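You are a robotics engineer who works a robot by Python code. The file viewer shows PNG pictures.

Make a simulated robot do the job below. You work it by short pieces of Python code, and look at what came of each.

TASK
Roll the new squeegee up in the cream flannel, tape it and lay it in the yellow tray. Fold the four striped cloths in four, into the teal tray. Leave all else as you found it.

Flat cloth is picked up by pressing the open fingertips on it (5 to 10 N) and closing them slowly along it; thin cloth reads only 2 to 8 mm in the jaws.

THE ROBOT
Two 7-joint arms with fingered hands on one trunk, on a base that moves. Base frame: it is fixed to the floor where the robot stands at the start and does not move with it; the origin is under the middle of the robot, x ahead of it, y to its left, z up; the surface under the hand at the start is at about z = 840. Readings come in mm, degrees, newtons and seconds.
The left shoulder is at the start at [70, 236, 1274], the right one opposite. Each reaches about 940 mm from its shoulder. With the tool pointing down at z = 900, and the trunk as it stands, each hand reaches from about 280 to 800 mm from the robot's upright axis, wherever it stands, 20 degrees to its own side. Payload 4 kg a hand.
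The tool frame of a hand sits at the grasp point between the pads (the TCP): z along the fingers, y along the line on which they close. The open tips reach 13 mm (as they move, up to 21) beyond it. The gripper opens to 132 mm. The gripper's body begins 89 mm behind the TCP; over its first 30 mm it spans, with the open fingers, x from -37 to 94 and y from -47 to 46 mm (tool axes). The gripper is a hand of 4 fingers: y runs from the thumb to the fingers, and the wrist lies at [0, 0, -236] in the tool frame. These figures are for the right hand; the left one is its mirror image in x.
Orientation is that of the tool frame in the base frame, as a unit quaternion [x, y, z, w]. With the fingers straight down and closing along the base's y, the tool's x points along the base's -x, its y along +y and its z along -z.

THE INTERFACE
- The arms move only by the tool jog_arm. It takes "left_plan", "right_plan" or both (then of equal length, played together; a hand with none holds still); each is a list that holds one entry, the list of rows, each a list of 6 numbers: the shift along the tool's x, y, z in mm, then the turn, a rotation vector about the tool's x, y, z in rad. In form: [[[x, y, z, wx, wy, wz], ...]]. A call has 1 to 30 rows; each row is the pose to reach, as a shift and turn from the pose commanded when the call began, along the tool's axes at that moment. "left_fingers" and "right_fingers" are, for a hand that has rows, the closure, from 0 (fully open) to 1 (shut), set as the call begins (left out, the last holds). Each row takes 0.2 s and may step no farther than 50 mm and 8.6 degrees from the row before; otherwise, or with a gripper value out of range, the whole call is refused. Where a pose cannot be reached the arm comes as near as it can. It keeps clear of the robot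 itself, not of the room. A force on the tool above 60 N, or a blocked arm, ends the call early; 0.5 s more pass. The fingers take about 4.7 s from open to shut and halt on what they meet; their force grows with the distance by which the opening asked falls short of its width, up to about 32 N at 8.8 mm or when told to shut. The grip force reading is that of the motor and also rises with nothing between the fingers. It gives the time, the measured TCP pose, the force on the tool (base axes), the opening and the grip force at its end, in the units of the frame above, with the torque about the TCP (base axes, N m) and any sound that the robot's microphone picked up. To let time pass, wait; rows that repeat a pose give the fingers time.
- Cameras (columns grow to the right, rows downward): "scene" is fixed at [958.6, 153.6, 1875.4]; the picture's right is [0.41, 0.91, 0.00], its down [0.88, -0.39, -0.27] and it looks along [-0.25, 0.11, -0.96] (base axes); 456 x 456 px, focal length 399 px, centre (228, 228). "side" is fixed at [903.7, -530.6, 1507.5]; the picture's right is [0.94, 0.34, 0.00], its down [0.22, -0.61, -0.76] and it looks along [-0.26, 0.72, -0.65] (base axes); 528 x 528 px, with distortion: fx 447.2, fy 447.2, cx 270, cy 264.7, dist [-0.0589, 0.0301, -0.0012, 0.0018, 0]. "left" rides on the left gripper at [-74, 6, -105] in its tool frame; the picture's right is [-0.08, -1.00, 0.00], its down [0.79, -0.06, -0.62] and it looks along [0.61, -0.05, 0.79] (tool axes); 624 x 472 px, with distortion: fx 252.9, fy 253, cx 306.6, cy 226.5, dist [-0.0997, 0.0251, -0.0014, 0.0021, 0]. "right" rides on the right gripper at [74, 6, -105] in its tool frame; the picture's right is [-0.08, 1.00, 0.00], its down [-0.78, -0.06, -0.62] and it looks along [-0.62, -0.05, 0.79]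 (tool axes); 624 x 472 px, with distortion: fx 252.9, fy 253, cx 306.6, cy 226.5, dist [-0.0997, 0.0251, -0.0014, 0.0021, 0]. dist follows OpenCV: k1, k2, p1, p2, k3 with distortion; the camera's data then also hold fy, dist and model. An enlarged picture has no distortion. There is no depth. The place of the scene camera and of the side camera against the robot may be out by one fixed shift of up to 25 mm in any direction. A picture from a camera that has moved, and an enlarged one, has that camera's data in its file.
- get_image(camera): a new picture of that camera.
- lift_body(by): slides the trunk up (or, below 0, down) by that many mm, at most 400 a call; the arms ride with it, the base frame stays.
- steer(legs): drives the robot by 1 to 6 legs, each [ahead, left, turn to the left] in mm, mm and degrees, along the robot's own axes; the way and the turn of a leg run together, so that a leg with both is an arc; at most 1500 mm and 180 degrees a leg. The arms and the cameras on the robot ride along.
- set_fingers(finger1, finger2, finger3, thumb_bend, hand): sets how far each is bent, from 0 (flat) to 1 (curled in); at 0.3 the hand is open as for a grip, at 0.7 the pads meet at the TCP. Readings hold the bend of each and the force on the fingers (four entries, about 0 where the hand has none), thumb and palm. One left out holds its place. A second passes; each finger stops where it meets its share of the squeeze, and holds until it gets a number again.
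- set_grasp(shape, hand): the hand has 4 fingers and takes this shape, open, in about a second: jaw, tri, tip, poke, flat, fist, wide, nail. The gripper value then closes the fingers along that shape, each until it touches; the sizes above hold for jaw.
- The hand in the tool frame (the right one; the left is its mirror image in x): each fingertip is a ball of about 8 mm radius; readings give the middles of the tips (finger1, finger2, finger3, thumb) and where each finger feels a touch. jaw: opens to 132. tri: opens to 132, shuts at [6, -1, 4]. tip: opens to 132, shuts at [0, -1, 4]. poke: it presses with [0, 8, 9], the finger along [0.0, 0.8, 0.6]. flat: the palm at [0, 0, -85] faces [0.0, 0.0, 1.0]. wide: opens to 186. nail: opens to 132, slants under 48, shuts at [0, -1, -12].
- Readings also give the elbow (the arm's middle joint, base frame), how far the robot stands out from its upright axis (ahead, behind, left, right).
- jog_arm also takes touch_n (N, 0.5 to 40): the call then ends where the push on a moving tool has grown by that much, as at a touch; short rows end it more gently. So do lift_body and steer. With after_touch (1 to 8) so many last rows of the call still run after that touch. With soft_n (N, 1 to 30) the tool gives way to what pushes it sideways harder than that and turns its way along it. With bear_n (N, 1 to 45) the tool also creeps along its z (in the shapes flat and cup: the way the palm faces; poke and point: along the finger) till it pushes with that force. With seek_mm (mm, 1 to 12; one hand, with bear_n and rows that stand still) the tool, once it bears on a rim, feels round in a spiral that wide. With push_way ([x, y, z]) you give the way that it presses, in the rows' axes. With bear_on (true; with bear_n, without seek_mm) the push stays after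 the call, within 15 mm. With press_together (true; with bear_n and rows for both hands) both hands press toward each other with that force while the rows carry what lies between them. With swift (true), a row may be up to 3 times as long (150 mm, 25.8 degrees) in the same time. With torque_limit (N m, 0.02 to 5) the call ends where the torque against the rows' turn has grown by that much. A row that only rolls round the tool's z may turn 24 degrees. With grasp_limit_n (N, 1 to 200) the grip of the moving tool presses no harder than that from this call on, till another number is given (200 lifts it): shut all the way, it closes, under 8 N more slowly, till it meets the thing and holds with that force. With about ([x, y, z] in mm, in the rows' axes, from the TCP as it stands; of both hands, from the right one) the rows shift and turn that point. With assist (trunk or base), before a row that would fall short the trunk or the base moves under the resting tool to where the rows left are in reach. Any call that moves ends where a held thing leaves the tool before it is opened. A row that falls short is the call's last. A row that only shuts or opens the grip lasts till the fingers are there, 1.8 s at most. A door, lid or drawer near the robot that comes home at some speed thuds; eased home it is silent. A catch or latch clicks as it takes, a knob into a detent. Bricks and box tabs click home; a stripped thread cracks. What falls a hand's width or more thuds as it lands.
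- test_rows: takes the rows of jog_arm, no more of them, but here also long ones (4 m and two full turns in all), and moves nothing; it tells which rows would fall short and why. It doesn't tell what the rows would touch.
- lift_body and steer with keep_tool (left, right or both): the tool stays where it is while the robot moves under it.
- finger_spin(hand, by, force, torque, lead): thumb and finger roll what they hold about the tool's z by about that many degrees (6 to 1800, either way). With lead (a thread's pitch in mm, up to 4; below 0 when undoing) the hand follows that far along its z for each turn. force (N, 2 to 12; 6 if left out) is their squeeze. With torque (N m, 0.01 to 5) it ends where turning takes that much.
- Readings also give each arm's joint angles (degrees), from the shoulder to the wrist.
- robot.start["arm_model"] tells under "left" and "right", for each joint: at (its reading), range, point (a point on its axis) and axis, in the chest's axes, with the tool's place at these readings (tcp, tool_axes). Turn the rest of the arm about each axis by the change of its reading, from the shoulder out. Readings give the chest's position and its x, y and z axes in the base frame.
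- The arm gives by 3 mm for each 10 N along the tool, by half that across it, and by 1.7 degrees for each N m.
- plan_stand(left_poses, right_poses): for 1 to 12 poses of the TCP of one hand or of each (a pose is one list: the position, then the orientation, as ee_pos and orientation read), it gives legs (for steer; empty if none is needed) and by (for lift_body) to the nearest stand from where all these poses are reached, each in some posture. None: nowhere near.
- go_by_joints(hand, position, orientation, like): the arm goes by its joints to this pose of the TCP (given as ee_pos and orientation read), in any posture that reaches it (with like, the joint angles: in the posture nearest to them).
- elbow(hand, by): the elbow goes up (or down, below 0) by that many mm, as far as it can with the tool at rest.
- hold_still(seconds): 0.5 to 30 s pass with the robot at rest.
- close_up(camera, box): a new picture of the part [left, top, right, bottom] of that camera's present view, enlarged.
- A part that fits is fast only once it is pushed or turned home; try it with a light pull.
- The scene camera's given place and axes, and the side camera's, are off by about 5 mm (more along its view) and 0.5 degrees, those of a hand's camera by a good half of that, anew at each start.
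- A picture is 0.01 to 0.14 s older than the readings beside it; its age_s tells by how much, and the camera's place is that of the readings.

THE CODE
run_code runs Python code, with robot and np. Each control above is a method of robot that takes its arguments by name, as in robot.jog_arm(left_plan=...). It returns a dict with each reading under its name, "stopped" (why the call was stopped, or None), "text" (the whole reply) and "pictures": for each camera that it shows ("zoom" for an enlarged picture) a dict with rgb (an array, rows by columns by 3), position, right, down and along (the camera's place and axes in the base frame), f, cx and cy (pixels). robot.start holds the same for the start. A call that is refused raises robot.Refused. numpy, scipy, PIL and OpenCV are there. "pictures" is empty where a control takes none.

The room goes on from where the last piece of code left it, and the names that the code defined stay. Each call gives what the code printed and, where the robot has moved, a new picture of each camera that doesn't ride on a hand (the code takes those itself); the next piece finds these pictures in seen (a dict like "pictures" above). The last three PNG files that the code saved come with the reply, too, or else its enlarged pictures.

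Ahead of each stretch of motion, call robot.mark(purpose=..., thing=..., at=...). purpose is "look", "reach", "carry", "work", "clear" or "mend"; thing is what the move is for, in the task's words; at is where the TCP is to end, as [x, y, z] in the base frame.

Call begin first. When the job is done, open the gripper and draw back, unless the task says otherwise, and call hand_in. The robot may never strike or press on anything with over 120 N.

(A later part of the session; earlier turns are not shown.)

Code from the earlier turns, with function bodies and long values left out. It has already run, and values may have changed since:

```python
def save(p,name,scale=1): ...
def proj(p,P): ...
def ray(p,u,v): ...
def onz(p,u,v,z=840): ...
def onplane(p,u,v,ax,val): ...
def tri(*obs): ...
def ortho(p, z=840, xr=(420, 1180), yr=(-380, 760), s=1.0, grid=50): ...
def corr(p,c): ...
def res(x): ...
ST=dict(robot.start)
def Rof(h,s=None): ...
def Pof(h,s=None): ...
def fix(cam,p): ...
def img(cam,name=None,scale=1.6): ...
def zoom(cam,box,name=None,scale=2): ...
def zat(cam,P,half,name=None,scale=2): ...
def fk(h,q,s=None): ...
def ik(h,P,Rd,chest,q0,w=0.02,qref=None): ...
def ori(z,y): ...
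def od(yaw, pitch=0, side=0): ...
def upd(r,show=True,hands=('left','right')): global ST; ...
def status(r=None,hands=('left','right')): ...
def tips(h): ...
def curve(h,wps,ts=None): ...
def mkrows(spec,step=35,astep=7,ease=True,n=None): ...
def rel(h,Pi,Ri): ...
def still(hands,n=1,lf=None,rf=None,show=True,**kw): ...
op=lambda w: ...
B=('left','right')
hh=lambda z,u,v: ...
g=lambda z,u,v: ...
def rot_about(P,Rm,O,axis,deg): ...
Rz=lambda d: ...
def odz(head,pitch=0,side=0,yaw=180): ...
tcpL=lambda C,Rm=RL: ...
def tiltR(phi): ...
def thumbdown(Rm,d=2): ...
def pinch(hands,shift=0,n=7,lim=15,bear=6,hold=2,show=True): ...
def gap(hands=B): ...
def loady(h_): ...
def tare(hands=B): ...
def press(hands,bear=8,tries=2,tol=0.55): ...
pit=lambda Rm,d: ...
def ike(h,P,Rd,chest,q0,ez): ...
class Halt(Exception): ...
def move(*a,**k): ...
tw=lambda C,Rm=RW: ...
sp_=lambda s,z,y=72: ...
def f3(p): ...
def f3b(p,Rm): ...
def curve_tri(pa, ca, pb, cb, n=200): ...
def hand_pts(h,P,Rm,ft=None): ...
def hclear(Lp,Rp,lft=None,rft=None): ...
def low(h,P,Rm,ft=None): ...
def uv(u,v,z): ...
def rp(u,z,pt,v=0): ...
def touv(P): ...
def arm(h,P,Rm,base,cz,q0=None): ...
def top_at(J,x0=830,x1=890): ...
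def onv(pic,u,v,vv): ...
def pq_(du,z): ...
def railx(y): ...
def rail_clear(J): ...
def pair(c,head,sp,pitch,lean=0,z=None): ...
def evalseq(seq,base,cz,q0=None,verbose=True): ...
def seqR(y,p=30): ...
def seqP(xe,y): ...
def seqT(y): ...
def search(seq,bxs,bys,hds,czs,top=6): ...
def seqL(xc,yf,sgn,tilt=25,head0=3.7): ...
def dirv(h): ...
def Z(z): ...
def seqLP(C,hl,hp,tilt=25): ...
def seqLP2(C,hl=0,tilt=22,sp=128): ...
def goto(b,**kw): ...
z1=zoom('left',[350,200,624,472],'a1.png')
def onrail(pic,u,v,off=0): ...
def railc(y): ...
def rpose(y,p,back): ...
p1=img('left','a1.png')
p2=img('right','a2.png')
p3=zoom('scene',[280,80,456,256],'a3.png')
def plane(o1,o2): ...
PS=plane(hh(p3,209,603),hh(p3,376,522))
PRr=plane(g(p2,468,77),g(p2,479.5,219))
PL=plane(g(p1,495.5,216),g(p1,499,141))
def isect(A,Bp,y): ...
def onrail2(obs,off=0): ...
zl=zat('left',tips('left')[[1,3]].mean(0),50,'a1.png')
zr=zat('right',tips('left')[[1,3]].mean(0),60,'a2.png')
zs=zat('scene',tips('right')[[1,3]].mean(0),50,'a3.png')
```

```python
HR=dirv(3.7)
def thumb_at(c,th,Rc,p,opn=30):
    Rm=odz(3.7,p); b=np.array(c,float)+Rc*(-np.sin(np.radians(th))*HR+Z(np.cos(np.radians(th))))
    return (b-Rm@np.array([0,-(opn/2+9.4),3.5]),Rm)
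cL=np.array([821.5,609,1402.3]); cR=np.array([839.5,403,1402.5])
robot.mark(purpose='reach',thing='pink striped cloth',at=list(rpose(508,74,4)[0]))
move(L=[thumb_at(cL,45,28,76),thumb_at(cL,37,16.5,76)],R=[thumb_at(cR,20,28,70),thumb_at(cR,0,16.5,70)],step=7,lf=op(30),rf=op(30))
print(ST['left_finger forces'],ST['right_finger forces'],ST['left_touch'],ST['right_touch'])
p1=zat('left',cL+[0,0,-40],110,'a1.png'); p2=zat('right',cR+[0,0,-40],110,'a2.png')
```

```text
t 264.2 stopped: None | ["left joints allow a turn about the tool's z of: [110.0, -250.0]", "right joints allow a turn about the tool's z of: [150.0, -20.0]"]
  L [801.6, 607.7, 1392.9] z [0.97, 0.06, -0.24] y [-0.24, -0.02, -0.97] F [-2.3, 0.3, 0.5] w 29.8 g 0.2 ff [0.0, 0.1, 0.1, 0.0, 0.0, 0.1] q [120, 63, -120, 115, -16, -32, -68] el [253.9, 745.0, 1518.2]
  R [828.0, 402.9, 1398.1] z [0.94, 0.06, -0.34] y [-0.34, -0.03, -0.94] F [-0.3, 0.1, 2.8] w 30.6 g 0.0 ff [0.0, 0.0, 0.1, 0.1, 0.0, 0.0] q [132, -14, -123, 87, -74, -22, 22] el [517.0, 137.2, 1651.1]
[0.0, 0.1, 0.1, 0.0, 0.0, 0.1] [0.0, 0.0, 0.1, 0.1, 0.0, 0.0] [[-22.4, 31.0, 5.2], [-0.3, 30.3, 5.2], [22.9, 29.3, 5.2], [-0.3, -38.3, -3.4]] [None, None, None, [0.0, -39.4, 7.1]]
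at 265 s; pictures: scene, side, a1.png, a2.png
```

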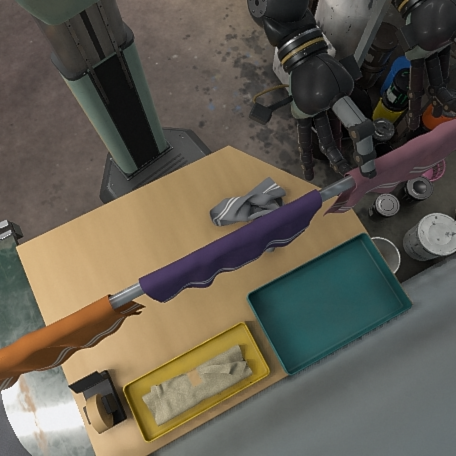

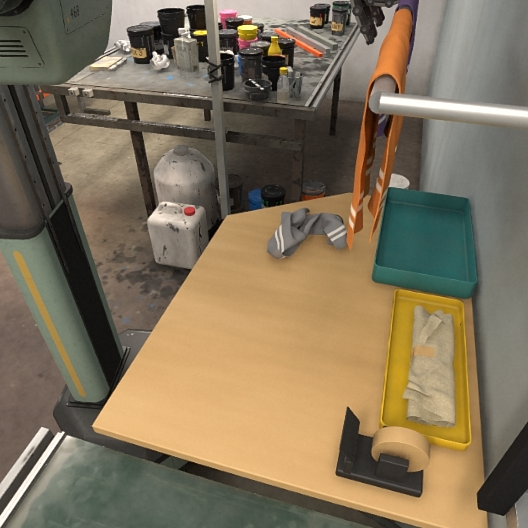

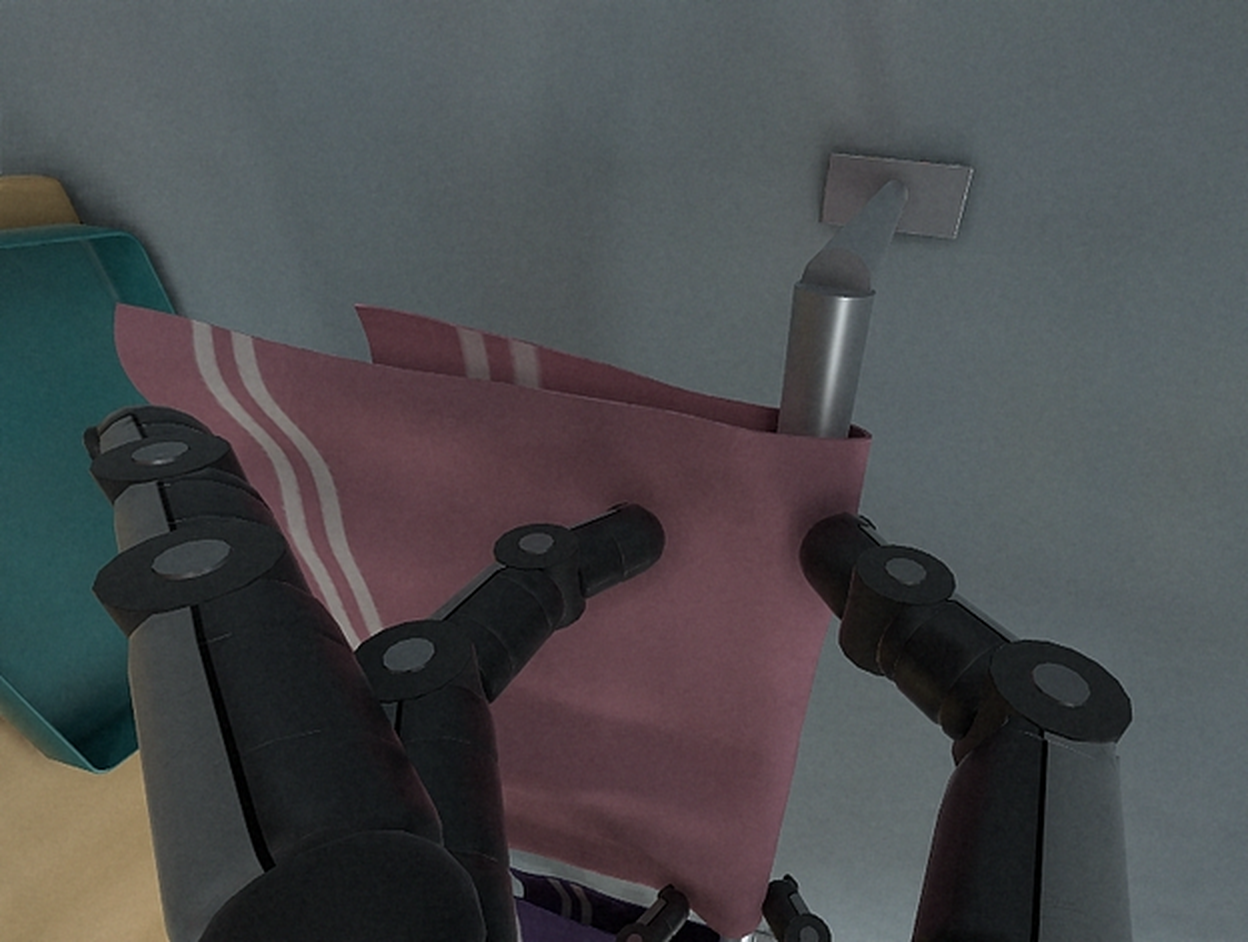

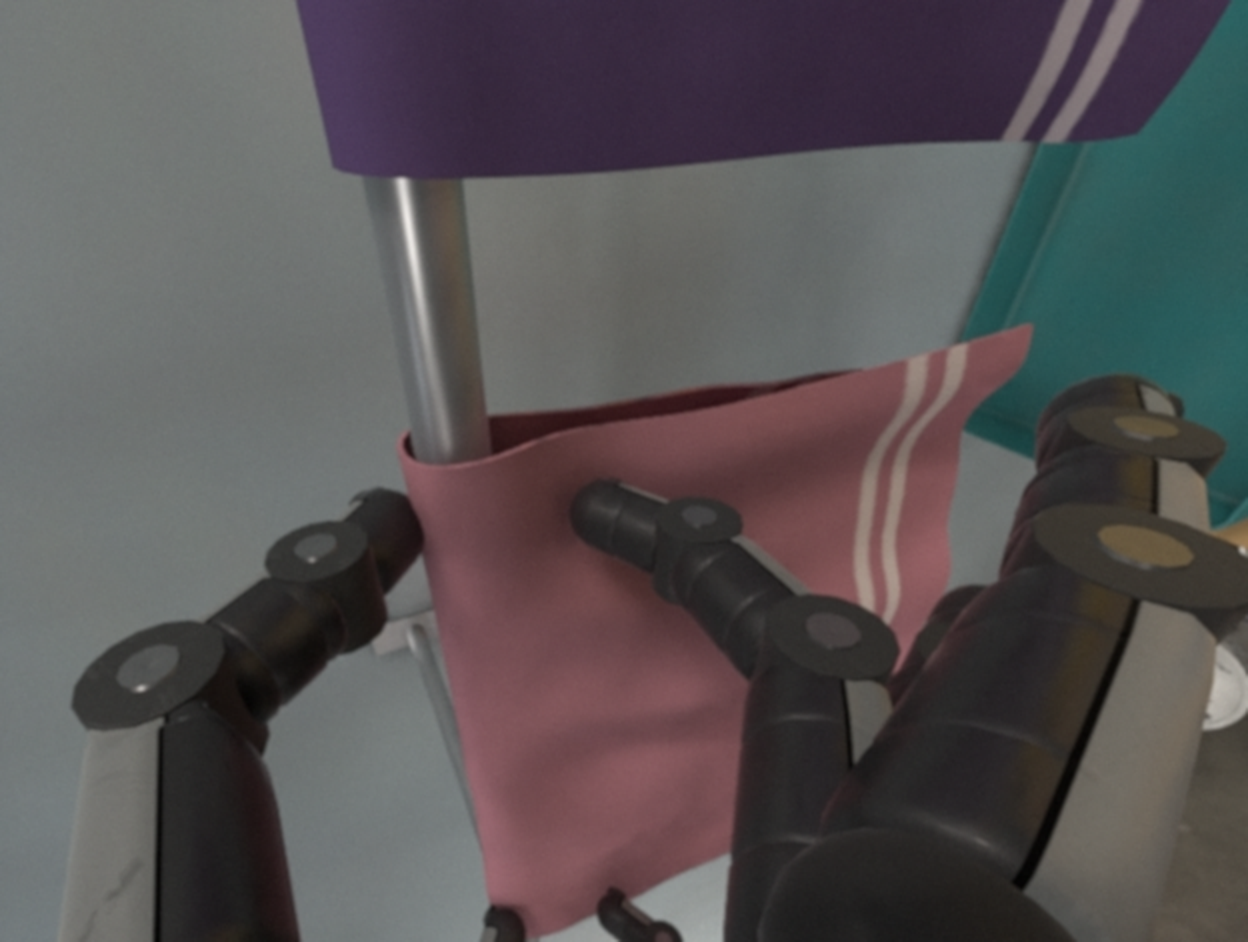

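```python
cL=np.array([824,609,1402.3])
robot.mark(purpose='work',thing='pink striped cloth',at=list(rpose(508,74,4)[0]))
move(L=[thumb_at(cL,37,16.5,76),thumb_at(cL,20,16.5,76),thumb_at(cL,2,16.5,76),thumb_at(cL,-14,16.8,76)],R=[thumb_at(cR,0,16.8,70),thumb_at(cR,-7,16.8,70),thumb_at(cR,-14,16.8,70),thumb_at(cR,-20,16.8,70)],n=8)
q1=zat('left',cL+[0,0,-60],110,'a1.png'); q2=zat('right',cR+[0,0,-60],110,'a2.png'); q3=zoom('scene',[300,100,456,256],'a3.png')
```

```text
t 266.6 stopped: None | ["left joints allow a turn about the tool's z of: [110.0, -250.0]", "right joints allow a turn about the tool's z of: [150.0, -20.0]"]
  L [819.3, 608.4, 1397.1] z [0.97, 0.06, -0.24] y [-0.24, -0.02, -0.97] F [-1.6, 0.5, 3.9] w 31.2 g 0.1 ff [0.0, 0.0, 0.0, 0.0, 0.1, 0.0] q [119, 60, -120, 112, -15, -31, -67] el [268.9, 740.2, 1522.0]
  R [833.2, 401.9, 1397.7] z [0.94, 0.06, -0.35] y [-0.34, -0.02, -0.94] F [0.7, -0.3, 4.5] w 30.4 g 0.0 ff [0.0, 0.1, 0.1, 0.1, 0.1, 0.0] q [132, -14, -123, 86, -74, -22, 21] el [519.1, 138.1, 1649.1]
at 268 s; pictures: scene, side, a1.png, a2.png, a3.png
```

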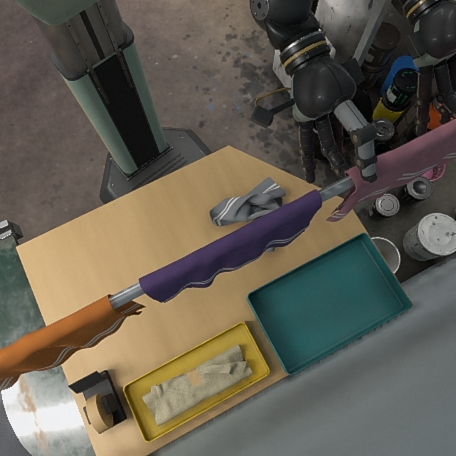

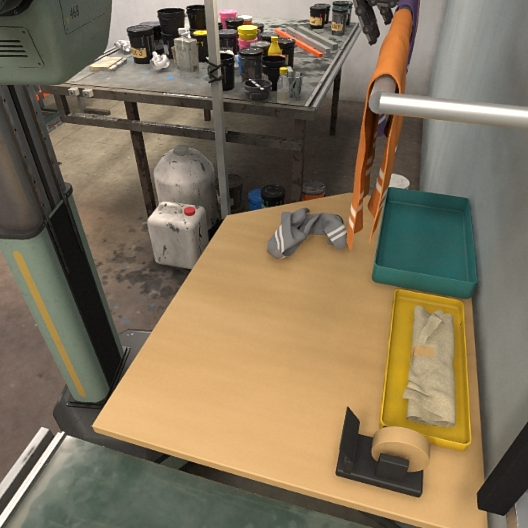

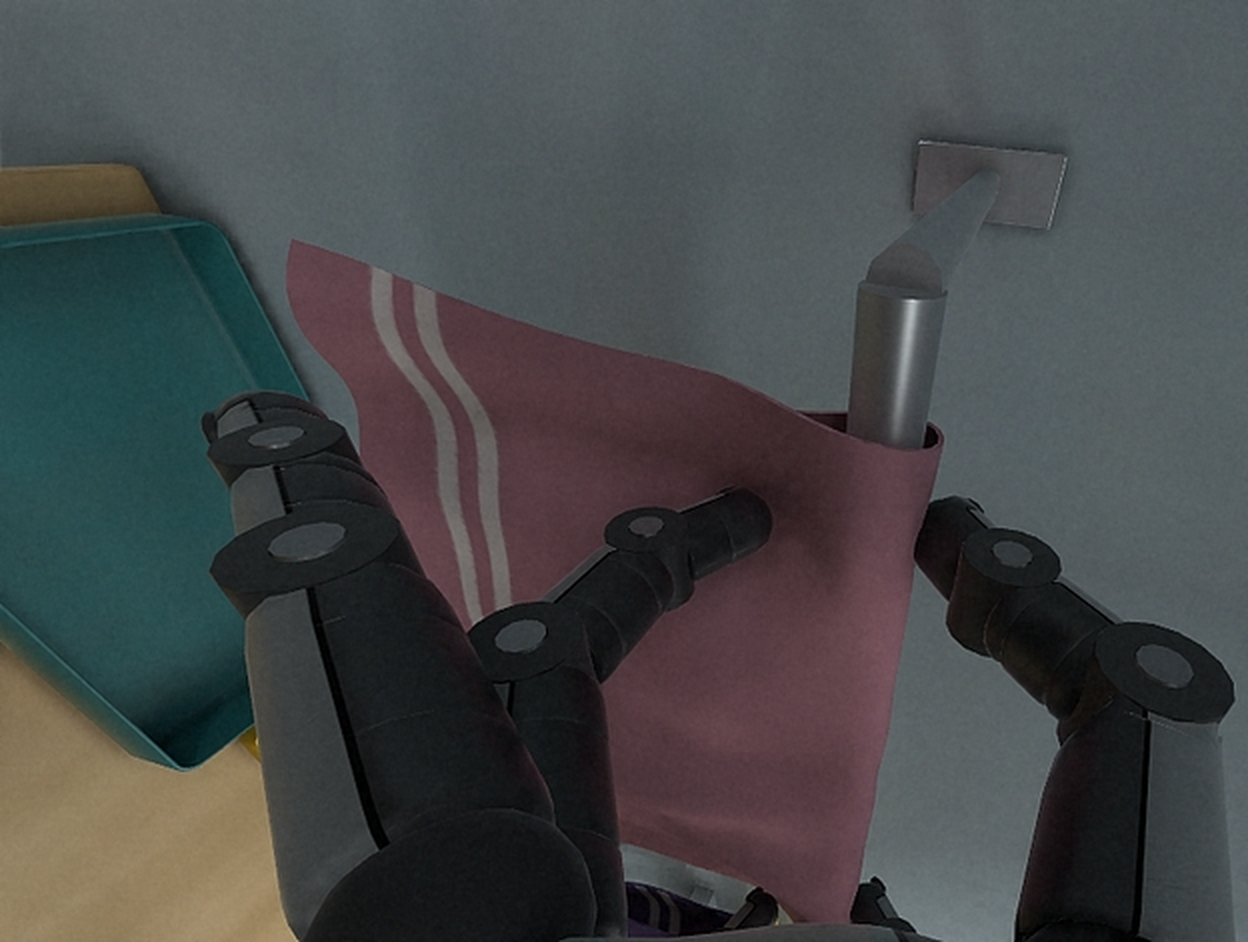

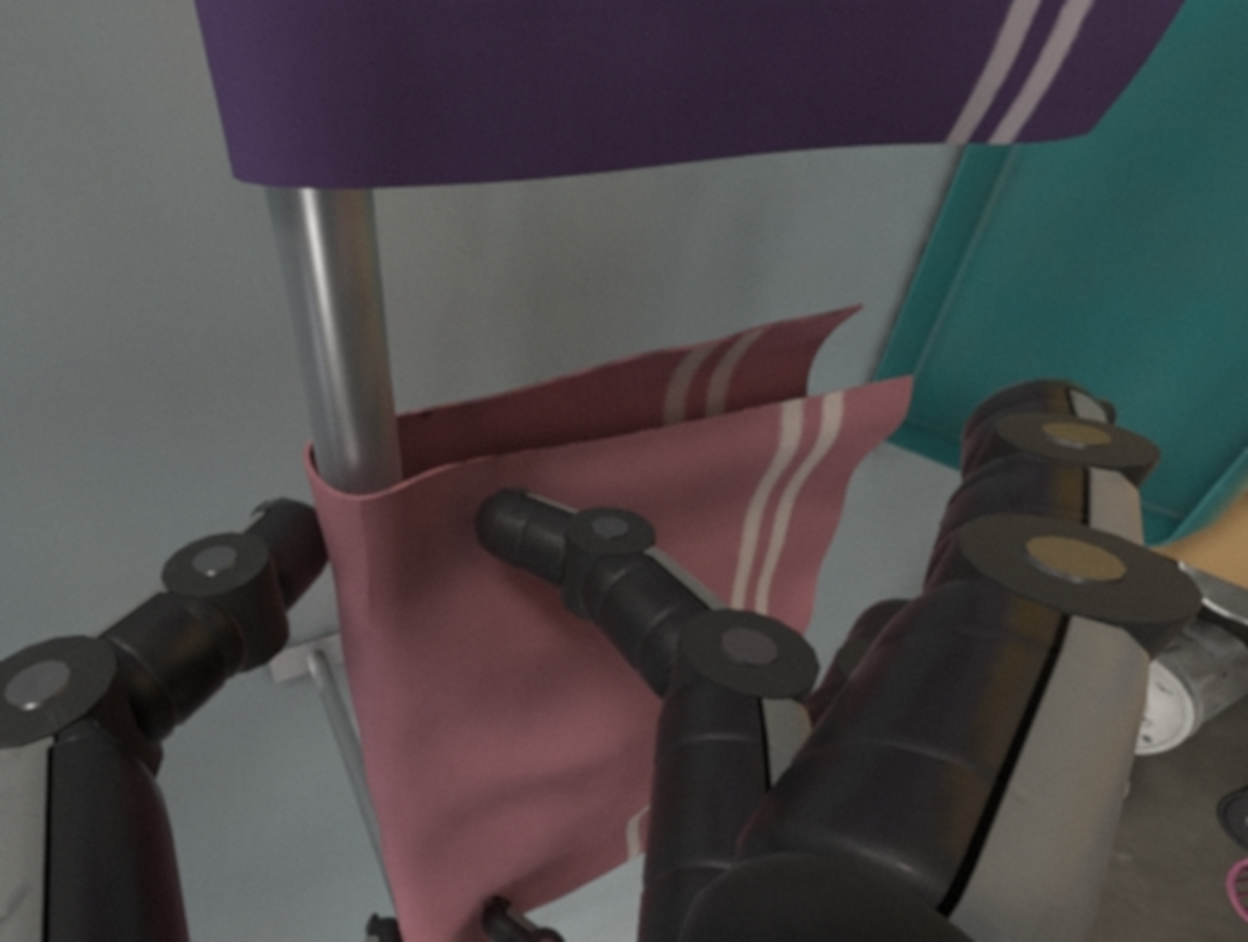

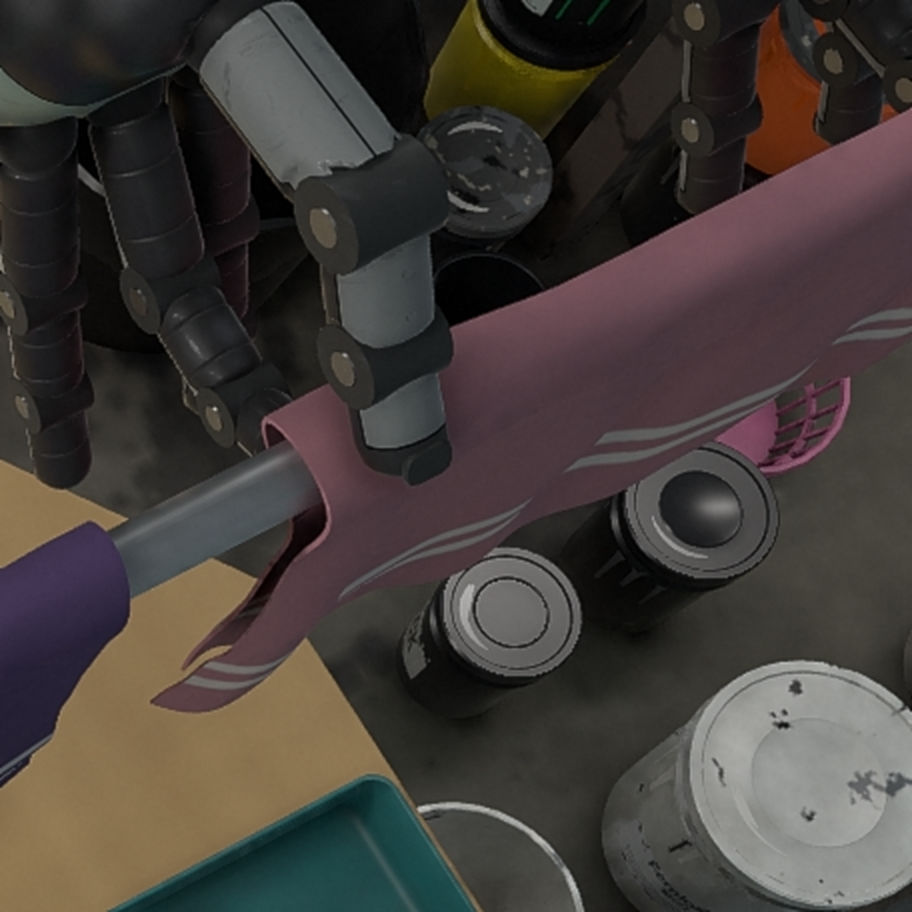

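```python
print('front R',tri(hh(q2,912,376),hh(q3,183,668)),'back R',tri(hh(q2,863,305),hh(q3,150,703)))
for off in (5,15,25,35): print('front L',off,onrail2(hh(q1,292,240),off))
```

```text
front R (array([ 839.9,  399.7, 1247.4]), [3.0, 3.0]) back R (array([ 848.4,  380.1, 1266.1]), [2.5, 2.5])
front L 5 [ 824.   650.7 1267.6]
front L 15 [ 834.1  648.6 1254.3]
front L 25 [ 844.3  646.4 1241. ]
front L 35 [ 854.4  644.3 1227.7]
at 268 s; pictures: none, as the robot has not moved
```

```python
def clampP(c,p,back): Rm=odz(3.7,p); return (np.array(c,float)-back*Rm[:,2],Rm)
robot.mark(purpose='reach',thing='pink striped cloth',at=list(rpose(508,74,30)[0]))
move(L=[clampP(cL,76,4.5)],R=[clampP(cR,70,4.5)],n=2,hold=4,lf=1.0,rf=1.0,grasp_limit_n=8)
gap(B)
q1=zat('left',cL+[0,0,-10],55,'a1.png'); q2=zat('right',cR+[0,0,-10],55,'a2.png')
```

```text
t 269.3 stopped: None | ["left joints allow a turn about the tool's z of: [110.0, -250.0]", "right joints allow a turn about the tool's z of: [150.0, -20.0]"]
  L [819.1, 609.0, 1400.0] z [0.97, 0.06, -0.25] y [-0.25, -0.01, -0.97] F [-4.0, 0.2, 0.2] w 10.8 g 7.7 ff [0.0, 0.0, 0.0, 0.1, 0.1, 0.1] q [120, 60, -119, 112, -17, -31, -66] el [268.1, 740.2, 1524.0]
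  R [835.2, 403.3, 1401.0] z [0.94, 0.06, -0.34] y [-0.34, -0.02, -0.94] F [-0.1, 0.0, -4.4] w 14.8 g 0.1 ff [0.0, 0.1, 0.0, 0.0, 0.0, 0.1] q [132, -14, -123, 86, -74, -22, 20] el [518.8, 134.9, 1651.1]
left gap 35.7 [[-0.1, 11.0, 8.2], [-0.1, -24.4, 3.8]] g 7.7
right gap 36.1 [[0.4, 11.5, 7.2], [-0.3, -24.3, 2.6]] g 0.1
at 270 s; pictures: scene, side, a1.png, a2.png
```

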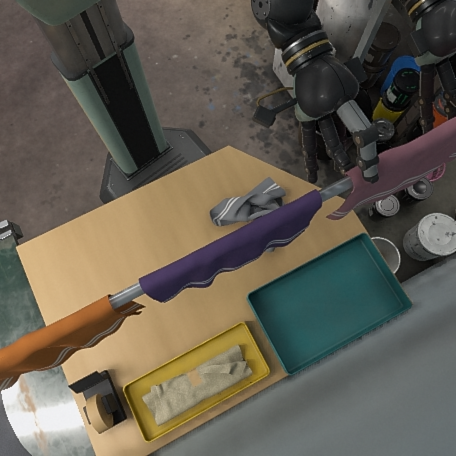

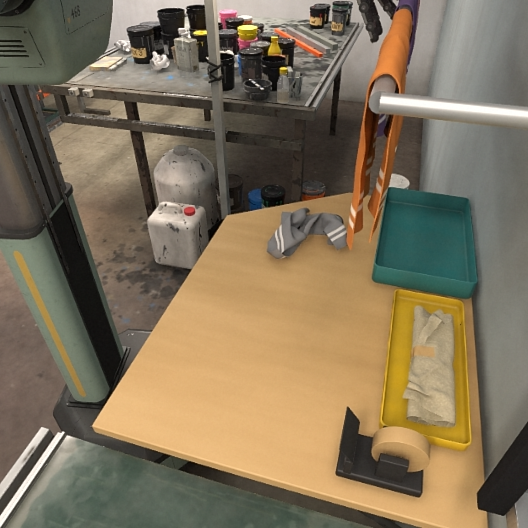

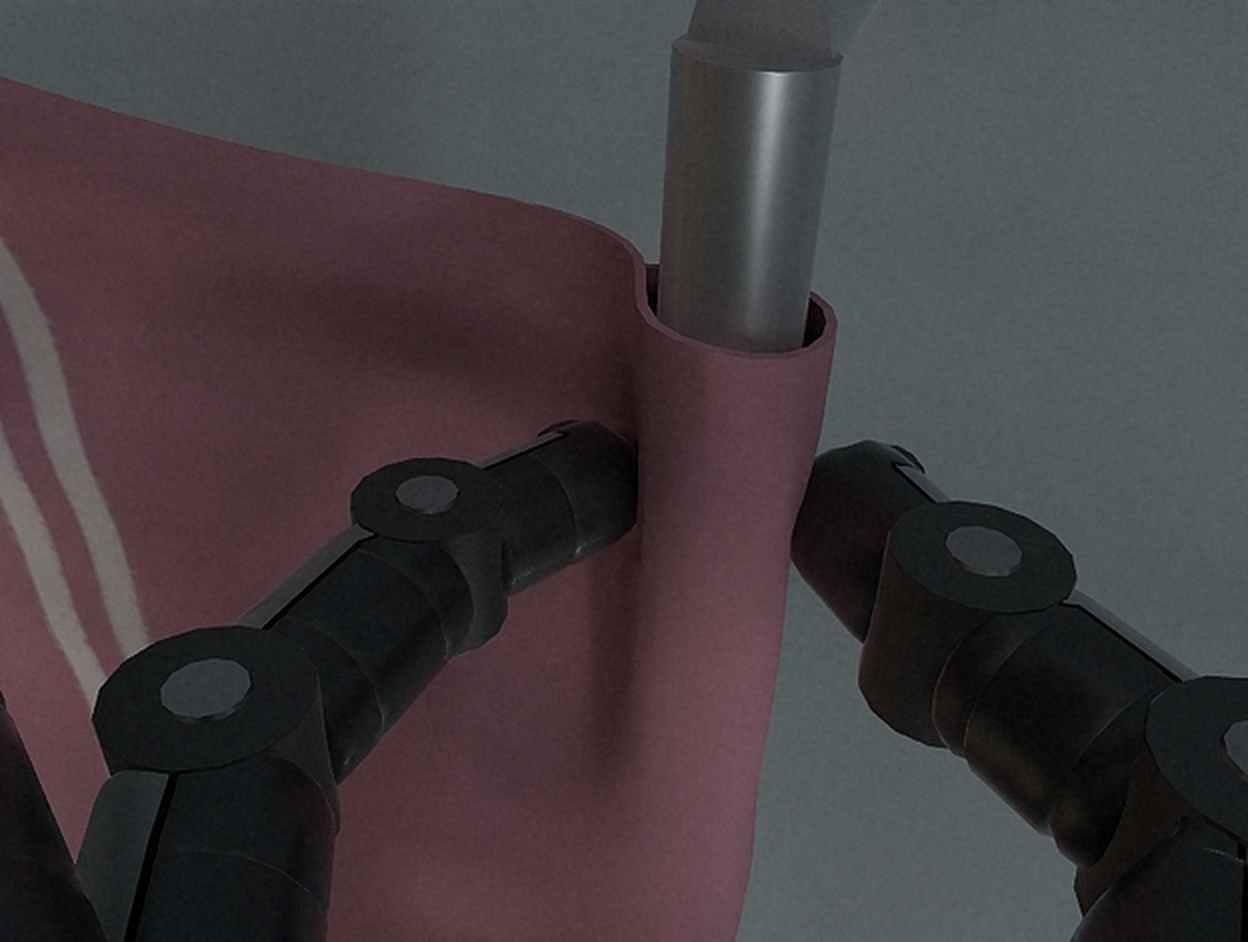

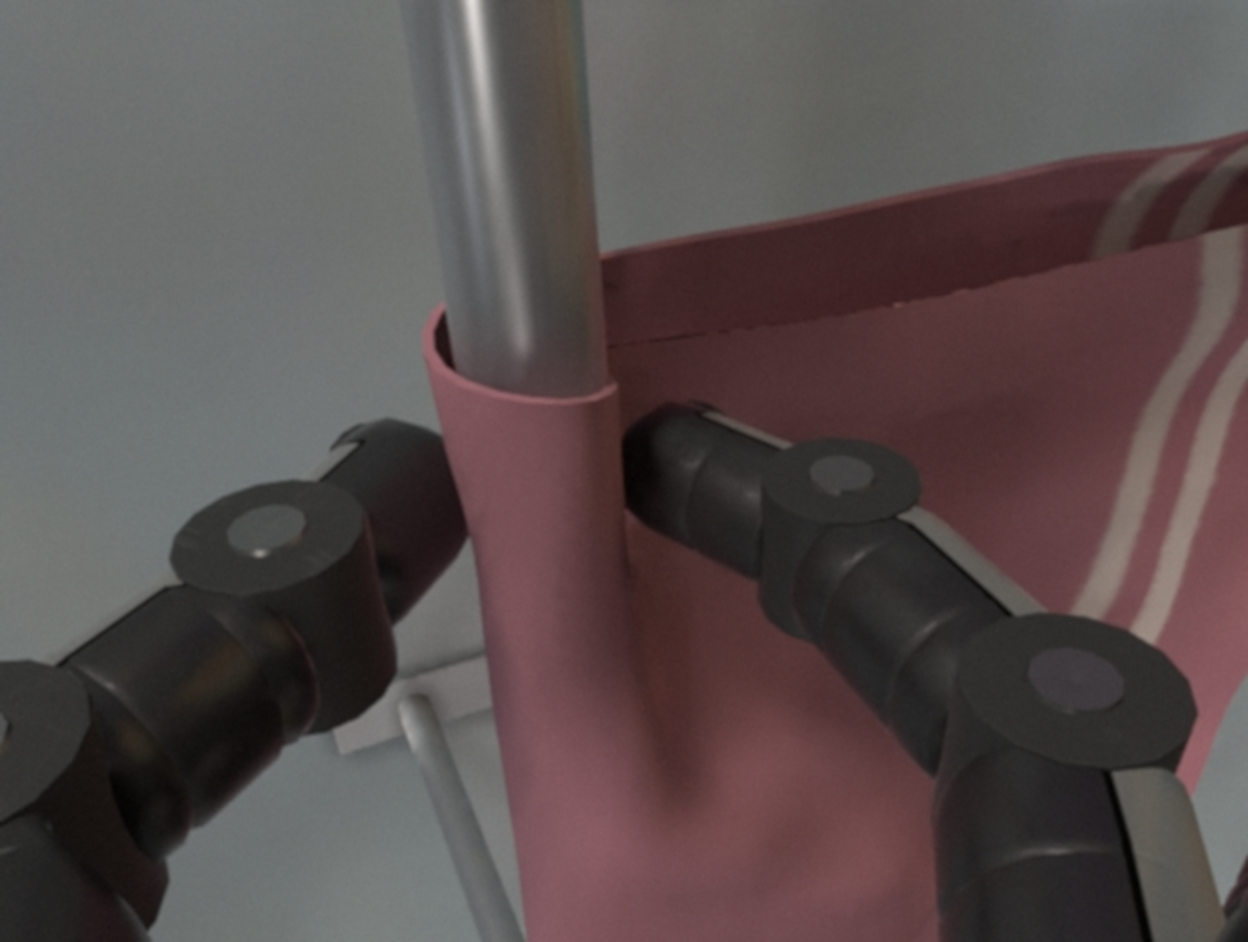

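```python
cLd=cL+[0,0,-2]; cRd=cR+[0,0,-4]
robot.mark(purpose='work',thing='pink striped cloth',at=list(rpose(508,74,32)[0]))
move(L=[clampP(cLd,76,5.5),clampP(cL,76,32)],R=[clampP(cRd,70,5.5),clampP(cR,70,32)],step=3,ease=False,hold=3,lf=1.0,rf=1.0,grasp_limit_n=15)
gap(B)
q1=zat('left',cL+[-20,0,-10],55,'a1.png'); q2=zat('right',cR+[-20,0,-10],55,'a2.png')
```

```text
t 273.4 stopped: None | ["left joints allow a turn about the tool's z of: [110.0, -240.0]", "right joints allow a turn about the tool's z of: [150.0, -20.0]"]
  L [793.5, 607.0, 1411.9] z [0.97, 0.06, -0.24] y [-0.24, -0.02, -0.97] F [-1.9, 0.6, 0.3] w 2.7 g 15.4 ff [0.0, 0.1, 0.0, 0.0, 0.0, 0.0] q [122, 64, -118, 116, -20, -32, -66] el [245.0, 747.1, 1520.2]
  R [809.1, 401.7, 1414.7] z [0.94, 0.06, -0.34] y [-0.34, -0.02, -0.94] F [0.0, 0.1, 0.1] w 6.3 g 14.9 ff [0.0, 0.0, 0.0, 0.0, 0.0, 0.0] q [135, -14, -120, 89, -77, -20, 23] el [509.0, 133.0, 1663.0]
left gap 17.5 [[-0.6, 3.4, 5.9], [0.3, -13.3, 0.8]] g 15.4
right gap 17.8 [[0.5, 3.1, 4.0], [-1.2, -14.5, 2.0]] g 14.9
at 275 s; pictures: scene, side, a1.png, a2.png
```

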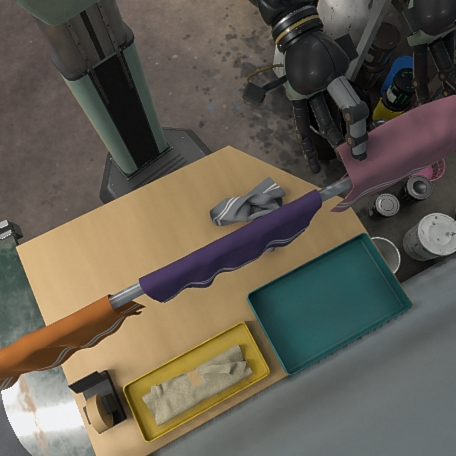

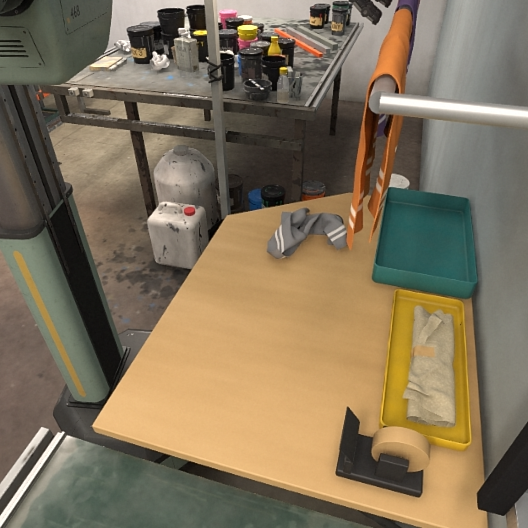

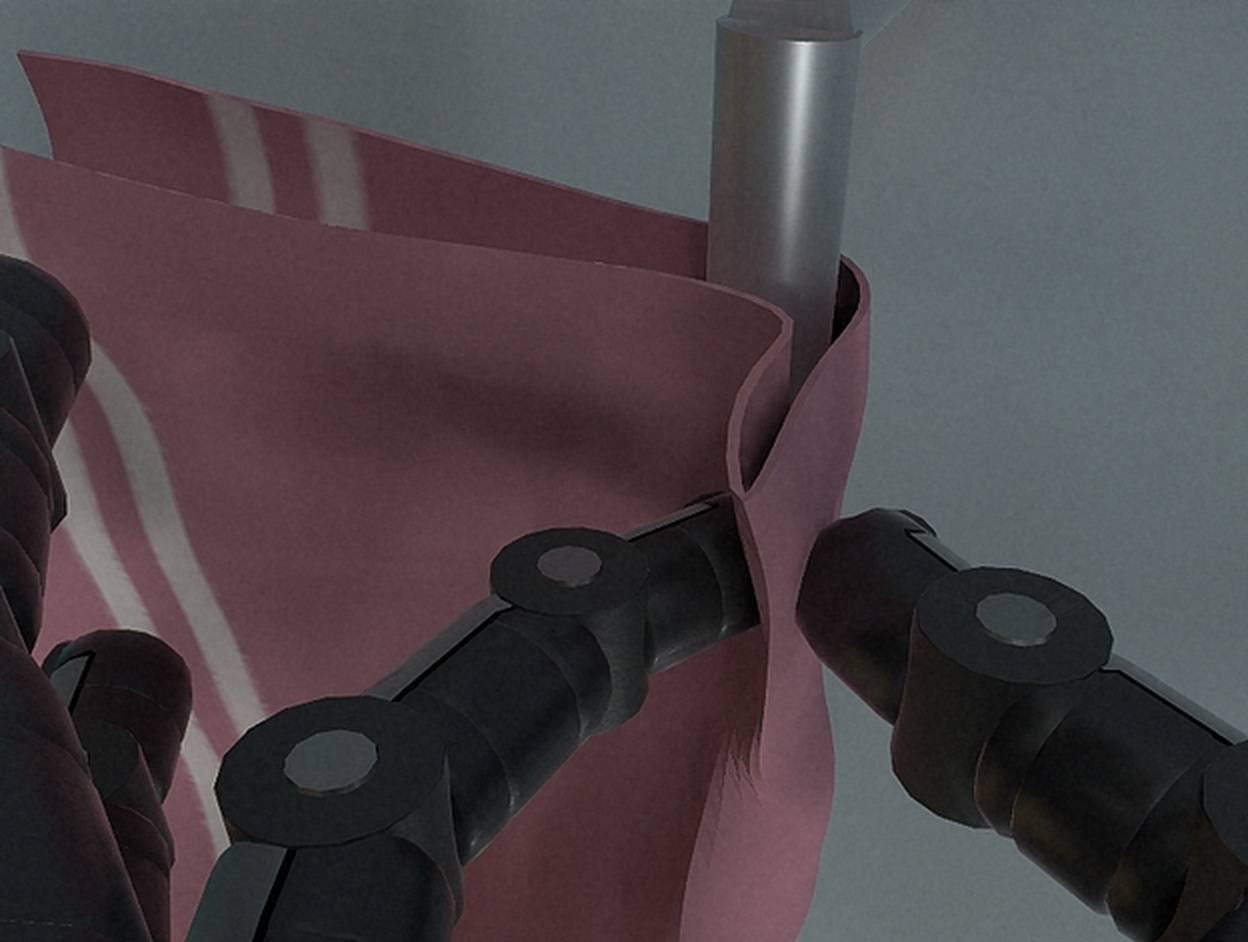

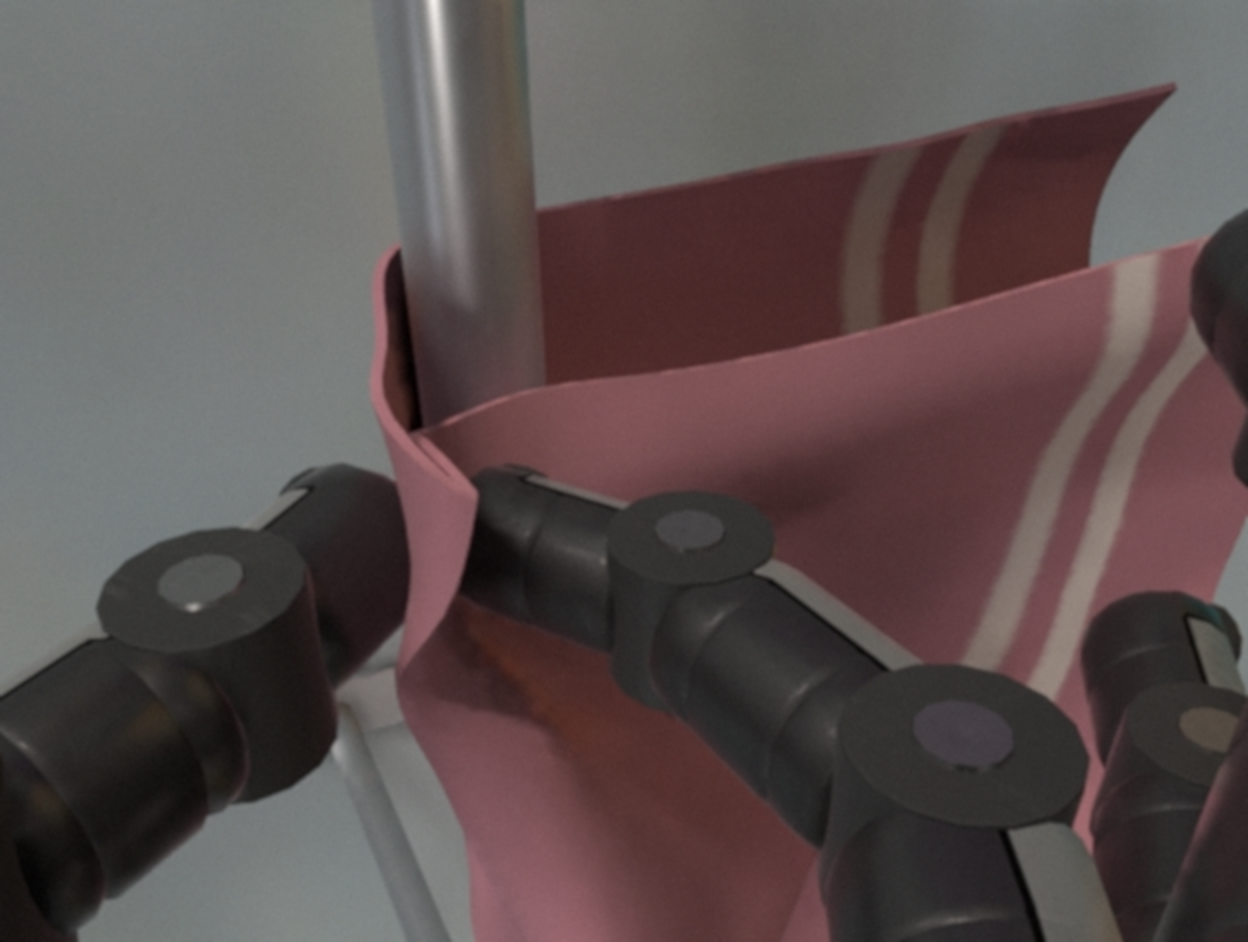

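```python
SP=204
def mv2(seq,**kw): return move(L=[s[0] for s in seq],R=[s[1] for s in seq],**kw)
sq=[pair([765,504,1475],4.2,SP,62),pair([700,490,1510],4.2,SP,48),pair([665,450,1490],4,SP,40)]
print(evalseq(sq,ST['robot x, y, heading'],1440,verbose=False))
robot.mark(purpose='carry',thing='pink striped cloth',at=[790,110,1000])
mv2(sq,step=22)
gap(B)
p1=img('left','a1.png'); p2=img('right','a2.png')
```

```text
2.4
t 278.8 stopped: None | ["left joints allow a turn about the tool's z of: [140.0, -210.0]", "right joints allow a turn about the tool's z of: [160.0, -190.0]"]
  L [658.3, 551.0, 1489.8] z [0.64, 0.05, -0.76] y [-0.76, -0.05, -0.65] F [-0.8, -0.2, 0.6] w 2.7 g 14.9 ff [0.0, 0.1, 0.1, 0.0, 0.0, 0.0] q [148, 52, -108, 113, -76, 12, -38] el [237.8, 695.0, 1638.1]
  R [672.9, 347.0, 1489.3] z [0.64, 0.04, -0.77] y [-0.76, -0.06, -0.64] F [-0.1, 0.0, 0.3] w 6.3 g 15.4 ff [0.0, 0.0, 0.0, 0.1, 0.0, 0.0] q [157, -2, -111, 96, -73, 26, 14] el [431.0, 42.9, 1755.0]
left gap 16.0 [[0.0, 2.0, 5.5], [0.3, -13.3, 0.8]] g 14.9
right gap 17.2 [[0.5, 3.1, 4.0], [-0.4, -13.9, 1.9]] g 15.4
at 280 s; pictures: scene, side, a1.png, a2.png
```

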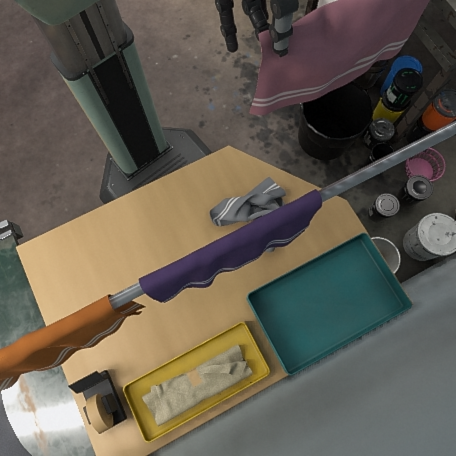

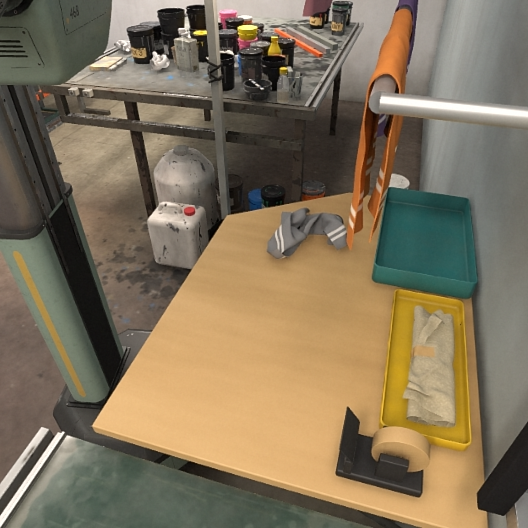

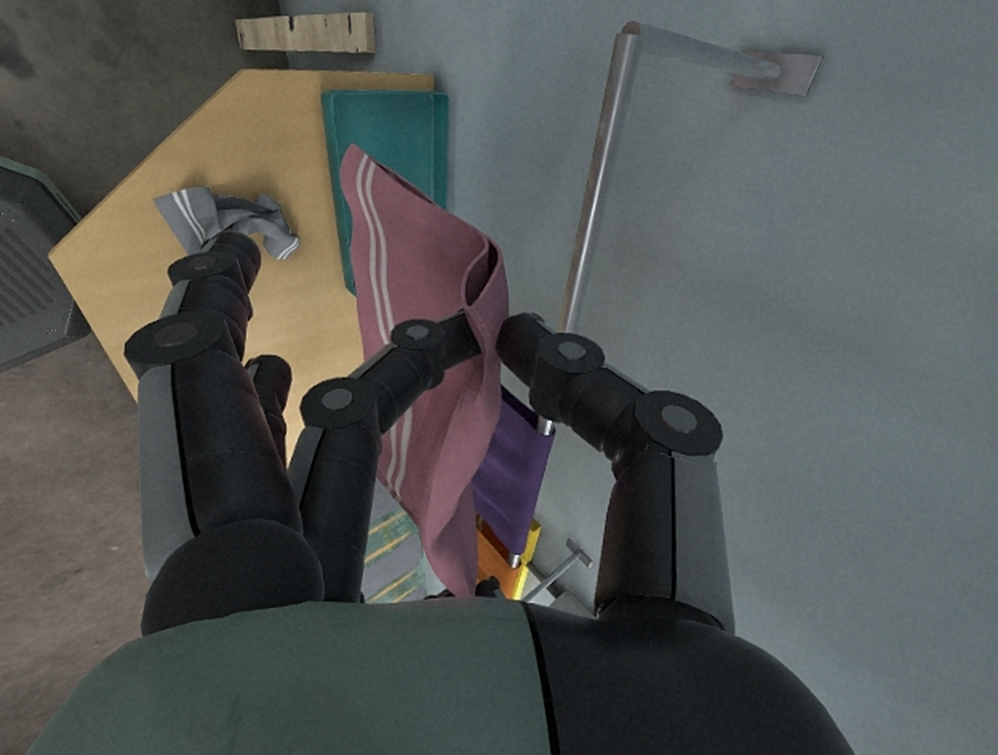

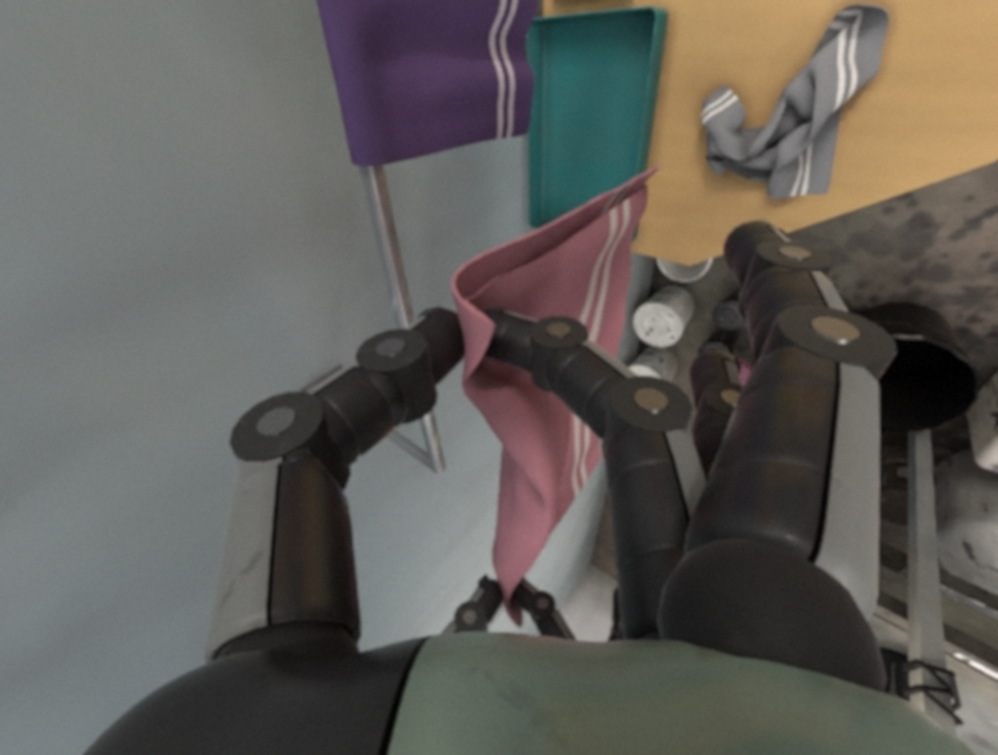

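```python
sq=[pair([690,280,1420],3,SP,34),pair([715,90,1340],0,SP,28)]
def layseq(xf,y,hd=0,sp=None):
    sp=SP if sp is None else sp; d=dirv(hd); F=np.array([xf,y,0.])
    return [pair(F+u*d+Z(z),hd,sp,p) for u,z,p in ((180,1014,24),(155,992,24),(78,922,23),(36,890,21),(15,879,20))]
print(evalseq(sq,ST['robot x, y, heading'],1440,verbose=False),evalseq([pair([715,90,1170],0,SP,28)]+layseq(615,90),ST['robot x, y, heading'],1270))
print([low('right',*s[1]) for s in layseq(615,90)])
mv2(sq,step=40)
upd(robot.lift_body(by=-170))
mv2(layseq(615,90)[:1],step=30)
gap(B)
p1=zat('side',[790,90,930],200,'a1.png'); p2=img('right','a2.png')
```

```text
0  l [135, -3, -108, 96, -62, 15, -3] e0/0 rail 161 el [429, 435, 1508] r [152, 59, -125, 133, -82, 7, -7] e0/0 rail 174 el [482, -282, 1441] arms 202
1  l [116, -13, -122, 77, -52, 10, -11] e0/0 rail 151 el [496, 395, 1403] r [128, 55, -134, 118, -63, -9, -17] e0/0 rail 138 el [549, -252, 1389] arms 204
2  l [115, -12, -122, 83, -52, 5, -8] e0/0 rail 178 el [498, 404, 1400] r [127, 56, -135, 123, -63, -14, -15] e0/0 rail 165 el [548, -258, 1380] arms 204
3  l [111, -11, -123, 97, -51, -7, 2] e0/0 rail 248 el [506, 411, 1376] r [119, 58, -139, 133, -59, -27, -7] e0/0 rail 242 el [556, -261, 1350] arms 204
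4  l [108, -12, -124, 102, -52, -10, 6] e0/0 rail 257 el [511, 409, 1361] r [114, 57, -141, 137, -58, -33, -4] e0/0 rail 251 el [565, -255, 1334] arms 204
5  l [107, -12, -124, 104, -52, -12, 9] e0/0 rail 256 el [512, 408, 1355] r [112, 56, -142, 139, -57, -35, -2] e0/0 rail 248 el [569, -252, 1328] arms 204
2.0 2.0
[np.float64(970.7), np.float64(948.7), np.float64(879.9), np.float64(850.4), np.float64(840.6)]
t 284.9 stopped: None | ["left joints allow a turn about the tool's z of: [190.0, -180.0]", "right joints allow a turn about the tool's z of: [170.0, -160.0]"]
  L [713.1, 192.5, 1340.0] z [0.47, -0.0, -0.88] y [-0.88, 0.0, -0.47] F [-0.5, -0.1, 0.7] w 2.7 g 14.7 ff [0.0, 0.1, 0.0, 0.1, 0.0, 0.1] q [131, -1, -103, 97, -68, 11, -4] el [441.2, 447.9, 1662.9]
  R [714.5, -11.2, 1339.1] z [0.47, 0.0, -0.88] y [-0.88, 0.0, -0.47] F [-0.3, 0.1, 0.3] w 6.1 g 14.5 ff [0.0, 0.0, 0.0, 0.1, 0.0, 0.1] q [157, 57, -130, 135, -79, 8, -5] el [473.9, -281.0, 1625.1]
t 287.7 stopped: None | []
  L [712.2, 191.5, 1170.5] z [0.47, 0.0, -0.88] y [-0.88, 0.0, -0.47] F [-0.3, 0.1, 0.6] w 2.7 g 15.2 ff [0.0, 0.0, 0.0, 0.0, 0.0, 0.0] q [132, -2, -103, 97, -68, 11, -4] el [440.0, 446.9, 1496.0]
  R [714.2, -11.7, 1169.7] z [0.47, 0.0, -0.88] y [-0.88, 0.0, -0.47] F [-0.2, 0.0, 0.2] w 6.1 g 15.0 ff [0.0, 0.1, 0.0, 0.0, 0.0, 0.0] q [157, 57, -130, 135, -79, 8, -5] el [473.0, -281.0, 1455.9]
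t 289.8 stopped: None | ["left joints allow a turn about the tool's z of: [90.0, -200.0]", "right joints allow a turn about the tool's z of: [190.0, -150.0]"]
  L [795.0, 192.6, 1012.7] z [0.41, 0.0, -0.91] y [-0.91, 0.0, -0.41] F [-0.7, 0.1, 0.5] w 2.7 g 15.3 ff [0.1, 0.1, 0.0, 0.1, 0.0, 0.1] q [113, -11, -117, 78, -57, 5, -14] el [502.9, 410.1, 1391.8]
  R [795.5, -11.9, 1013.4] z [0.41, 0.0, -0.91] y [-0.91, 0.0, -0.41] F [0.0, 0.0, 0.3] w 6.1 g 15.1 ff [0.0, 0.0, 0.0, 0.1, 0.1, 0.1] q [124, 58, -127, 119, -68, -11, -17] el [551.9, -261.1, 1371.9]
left gap 16.0 [[0.0, 2.0, 5.5], [0.3, -13.3, 0.8]] g 15.3
right gap 17.2 [[0.5, 3.1, 4.0], [-0.4, -13.9, 1.9]] g 15.1
at 290 s; pictures: scene, side, a1.png, a2.png
```

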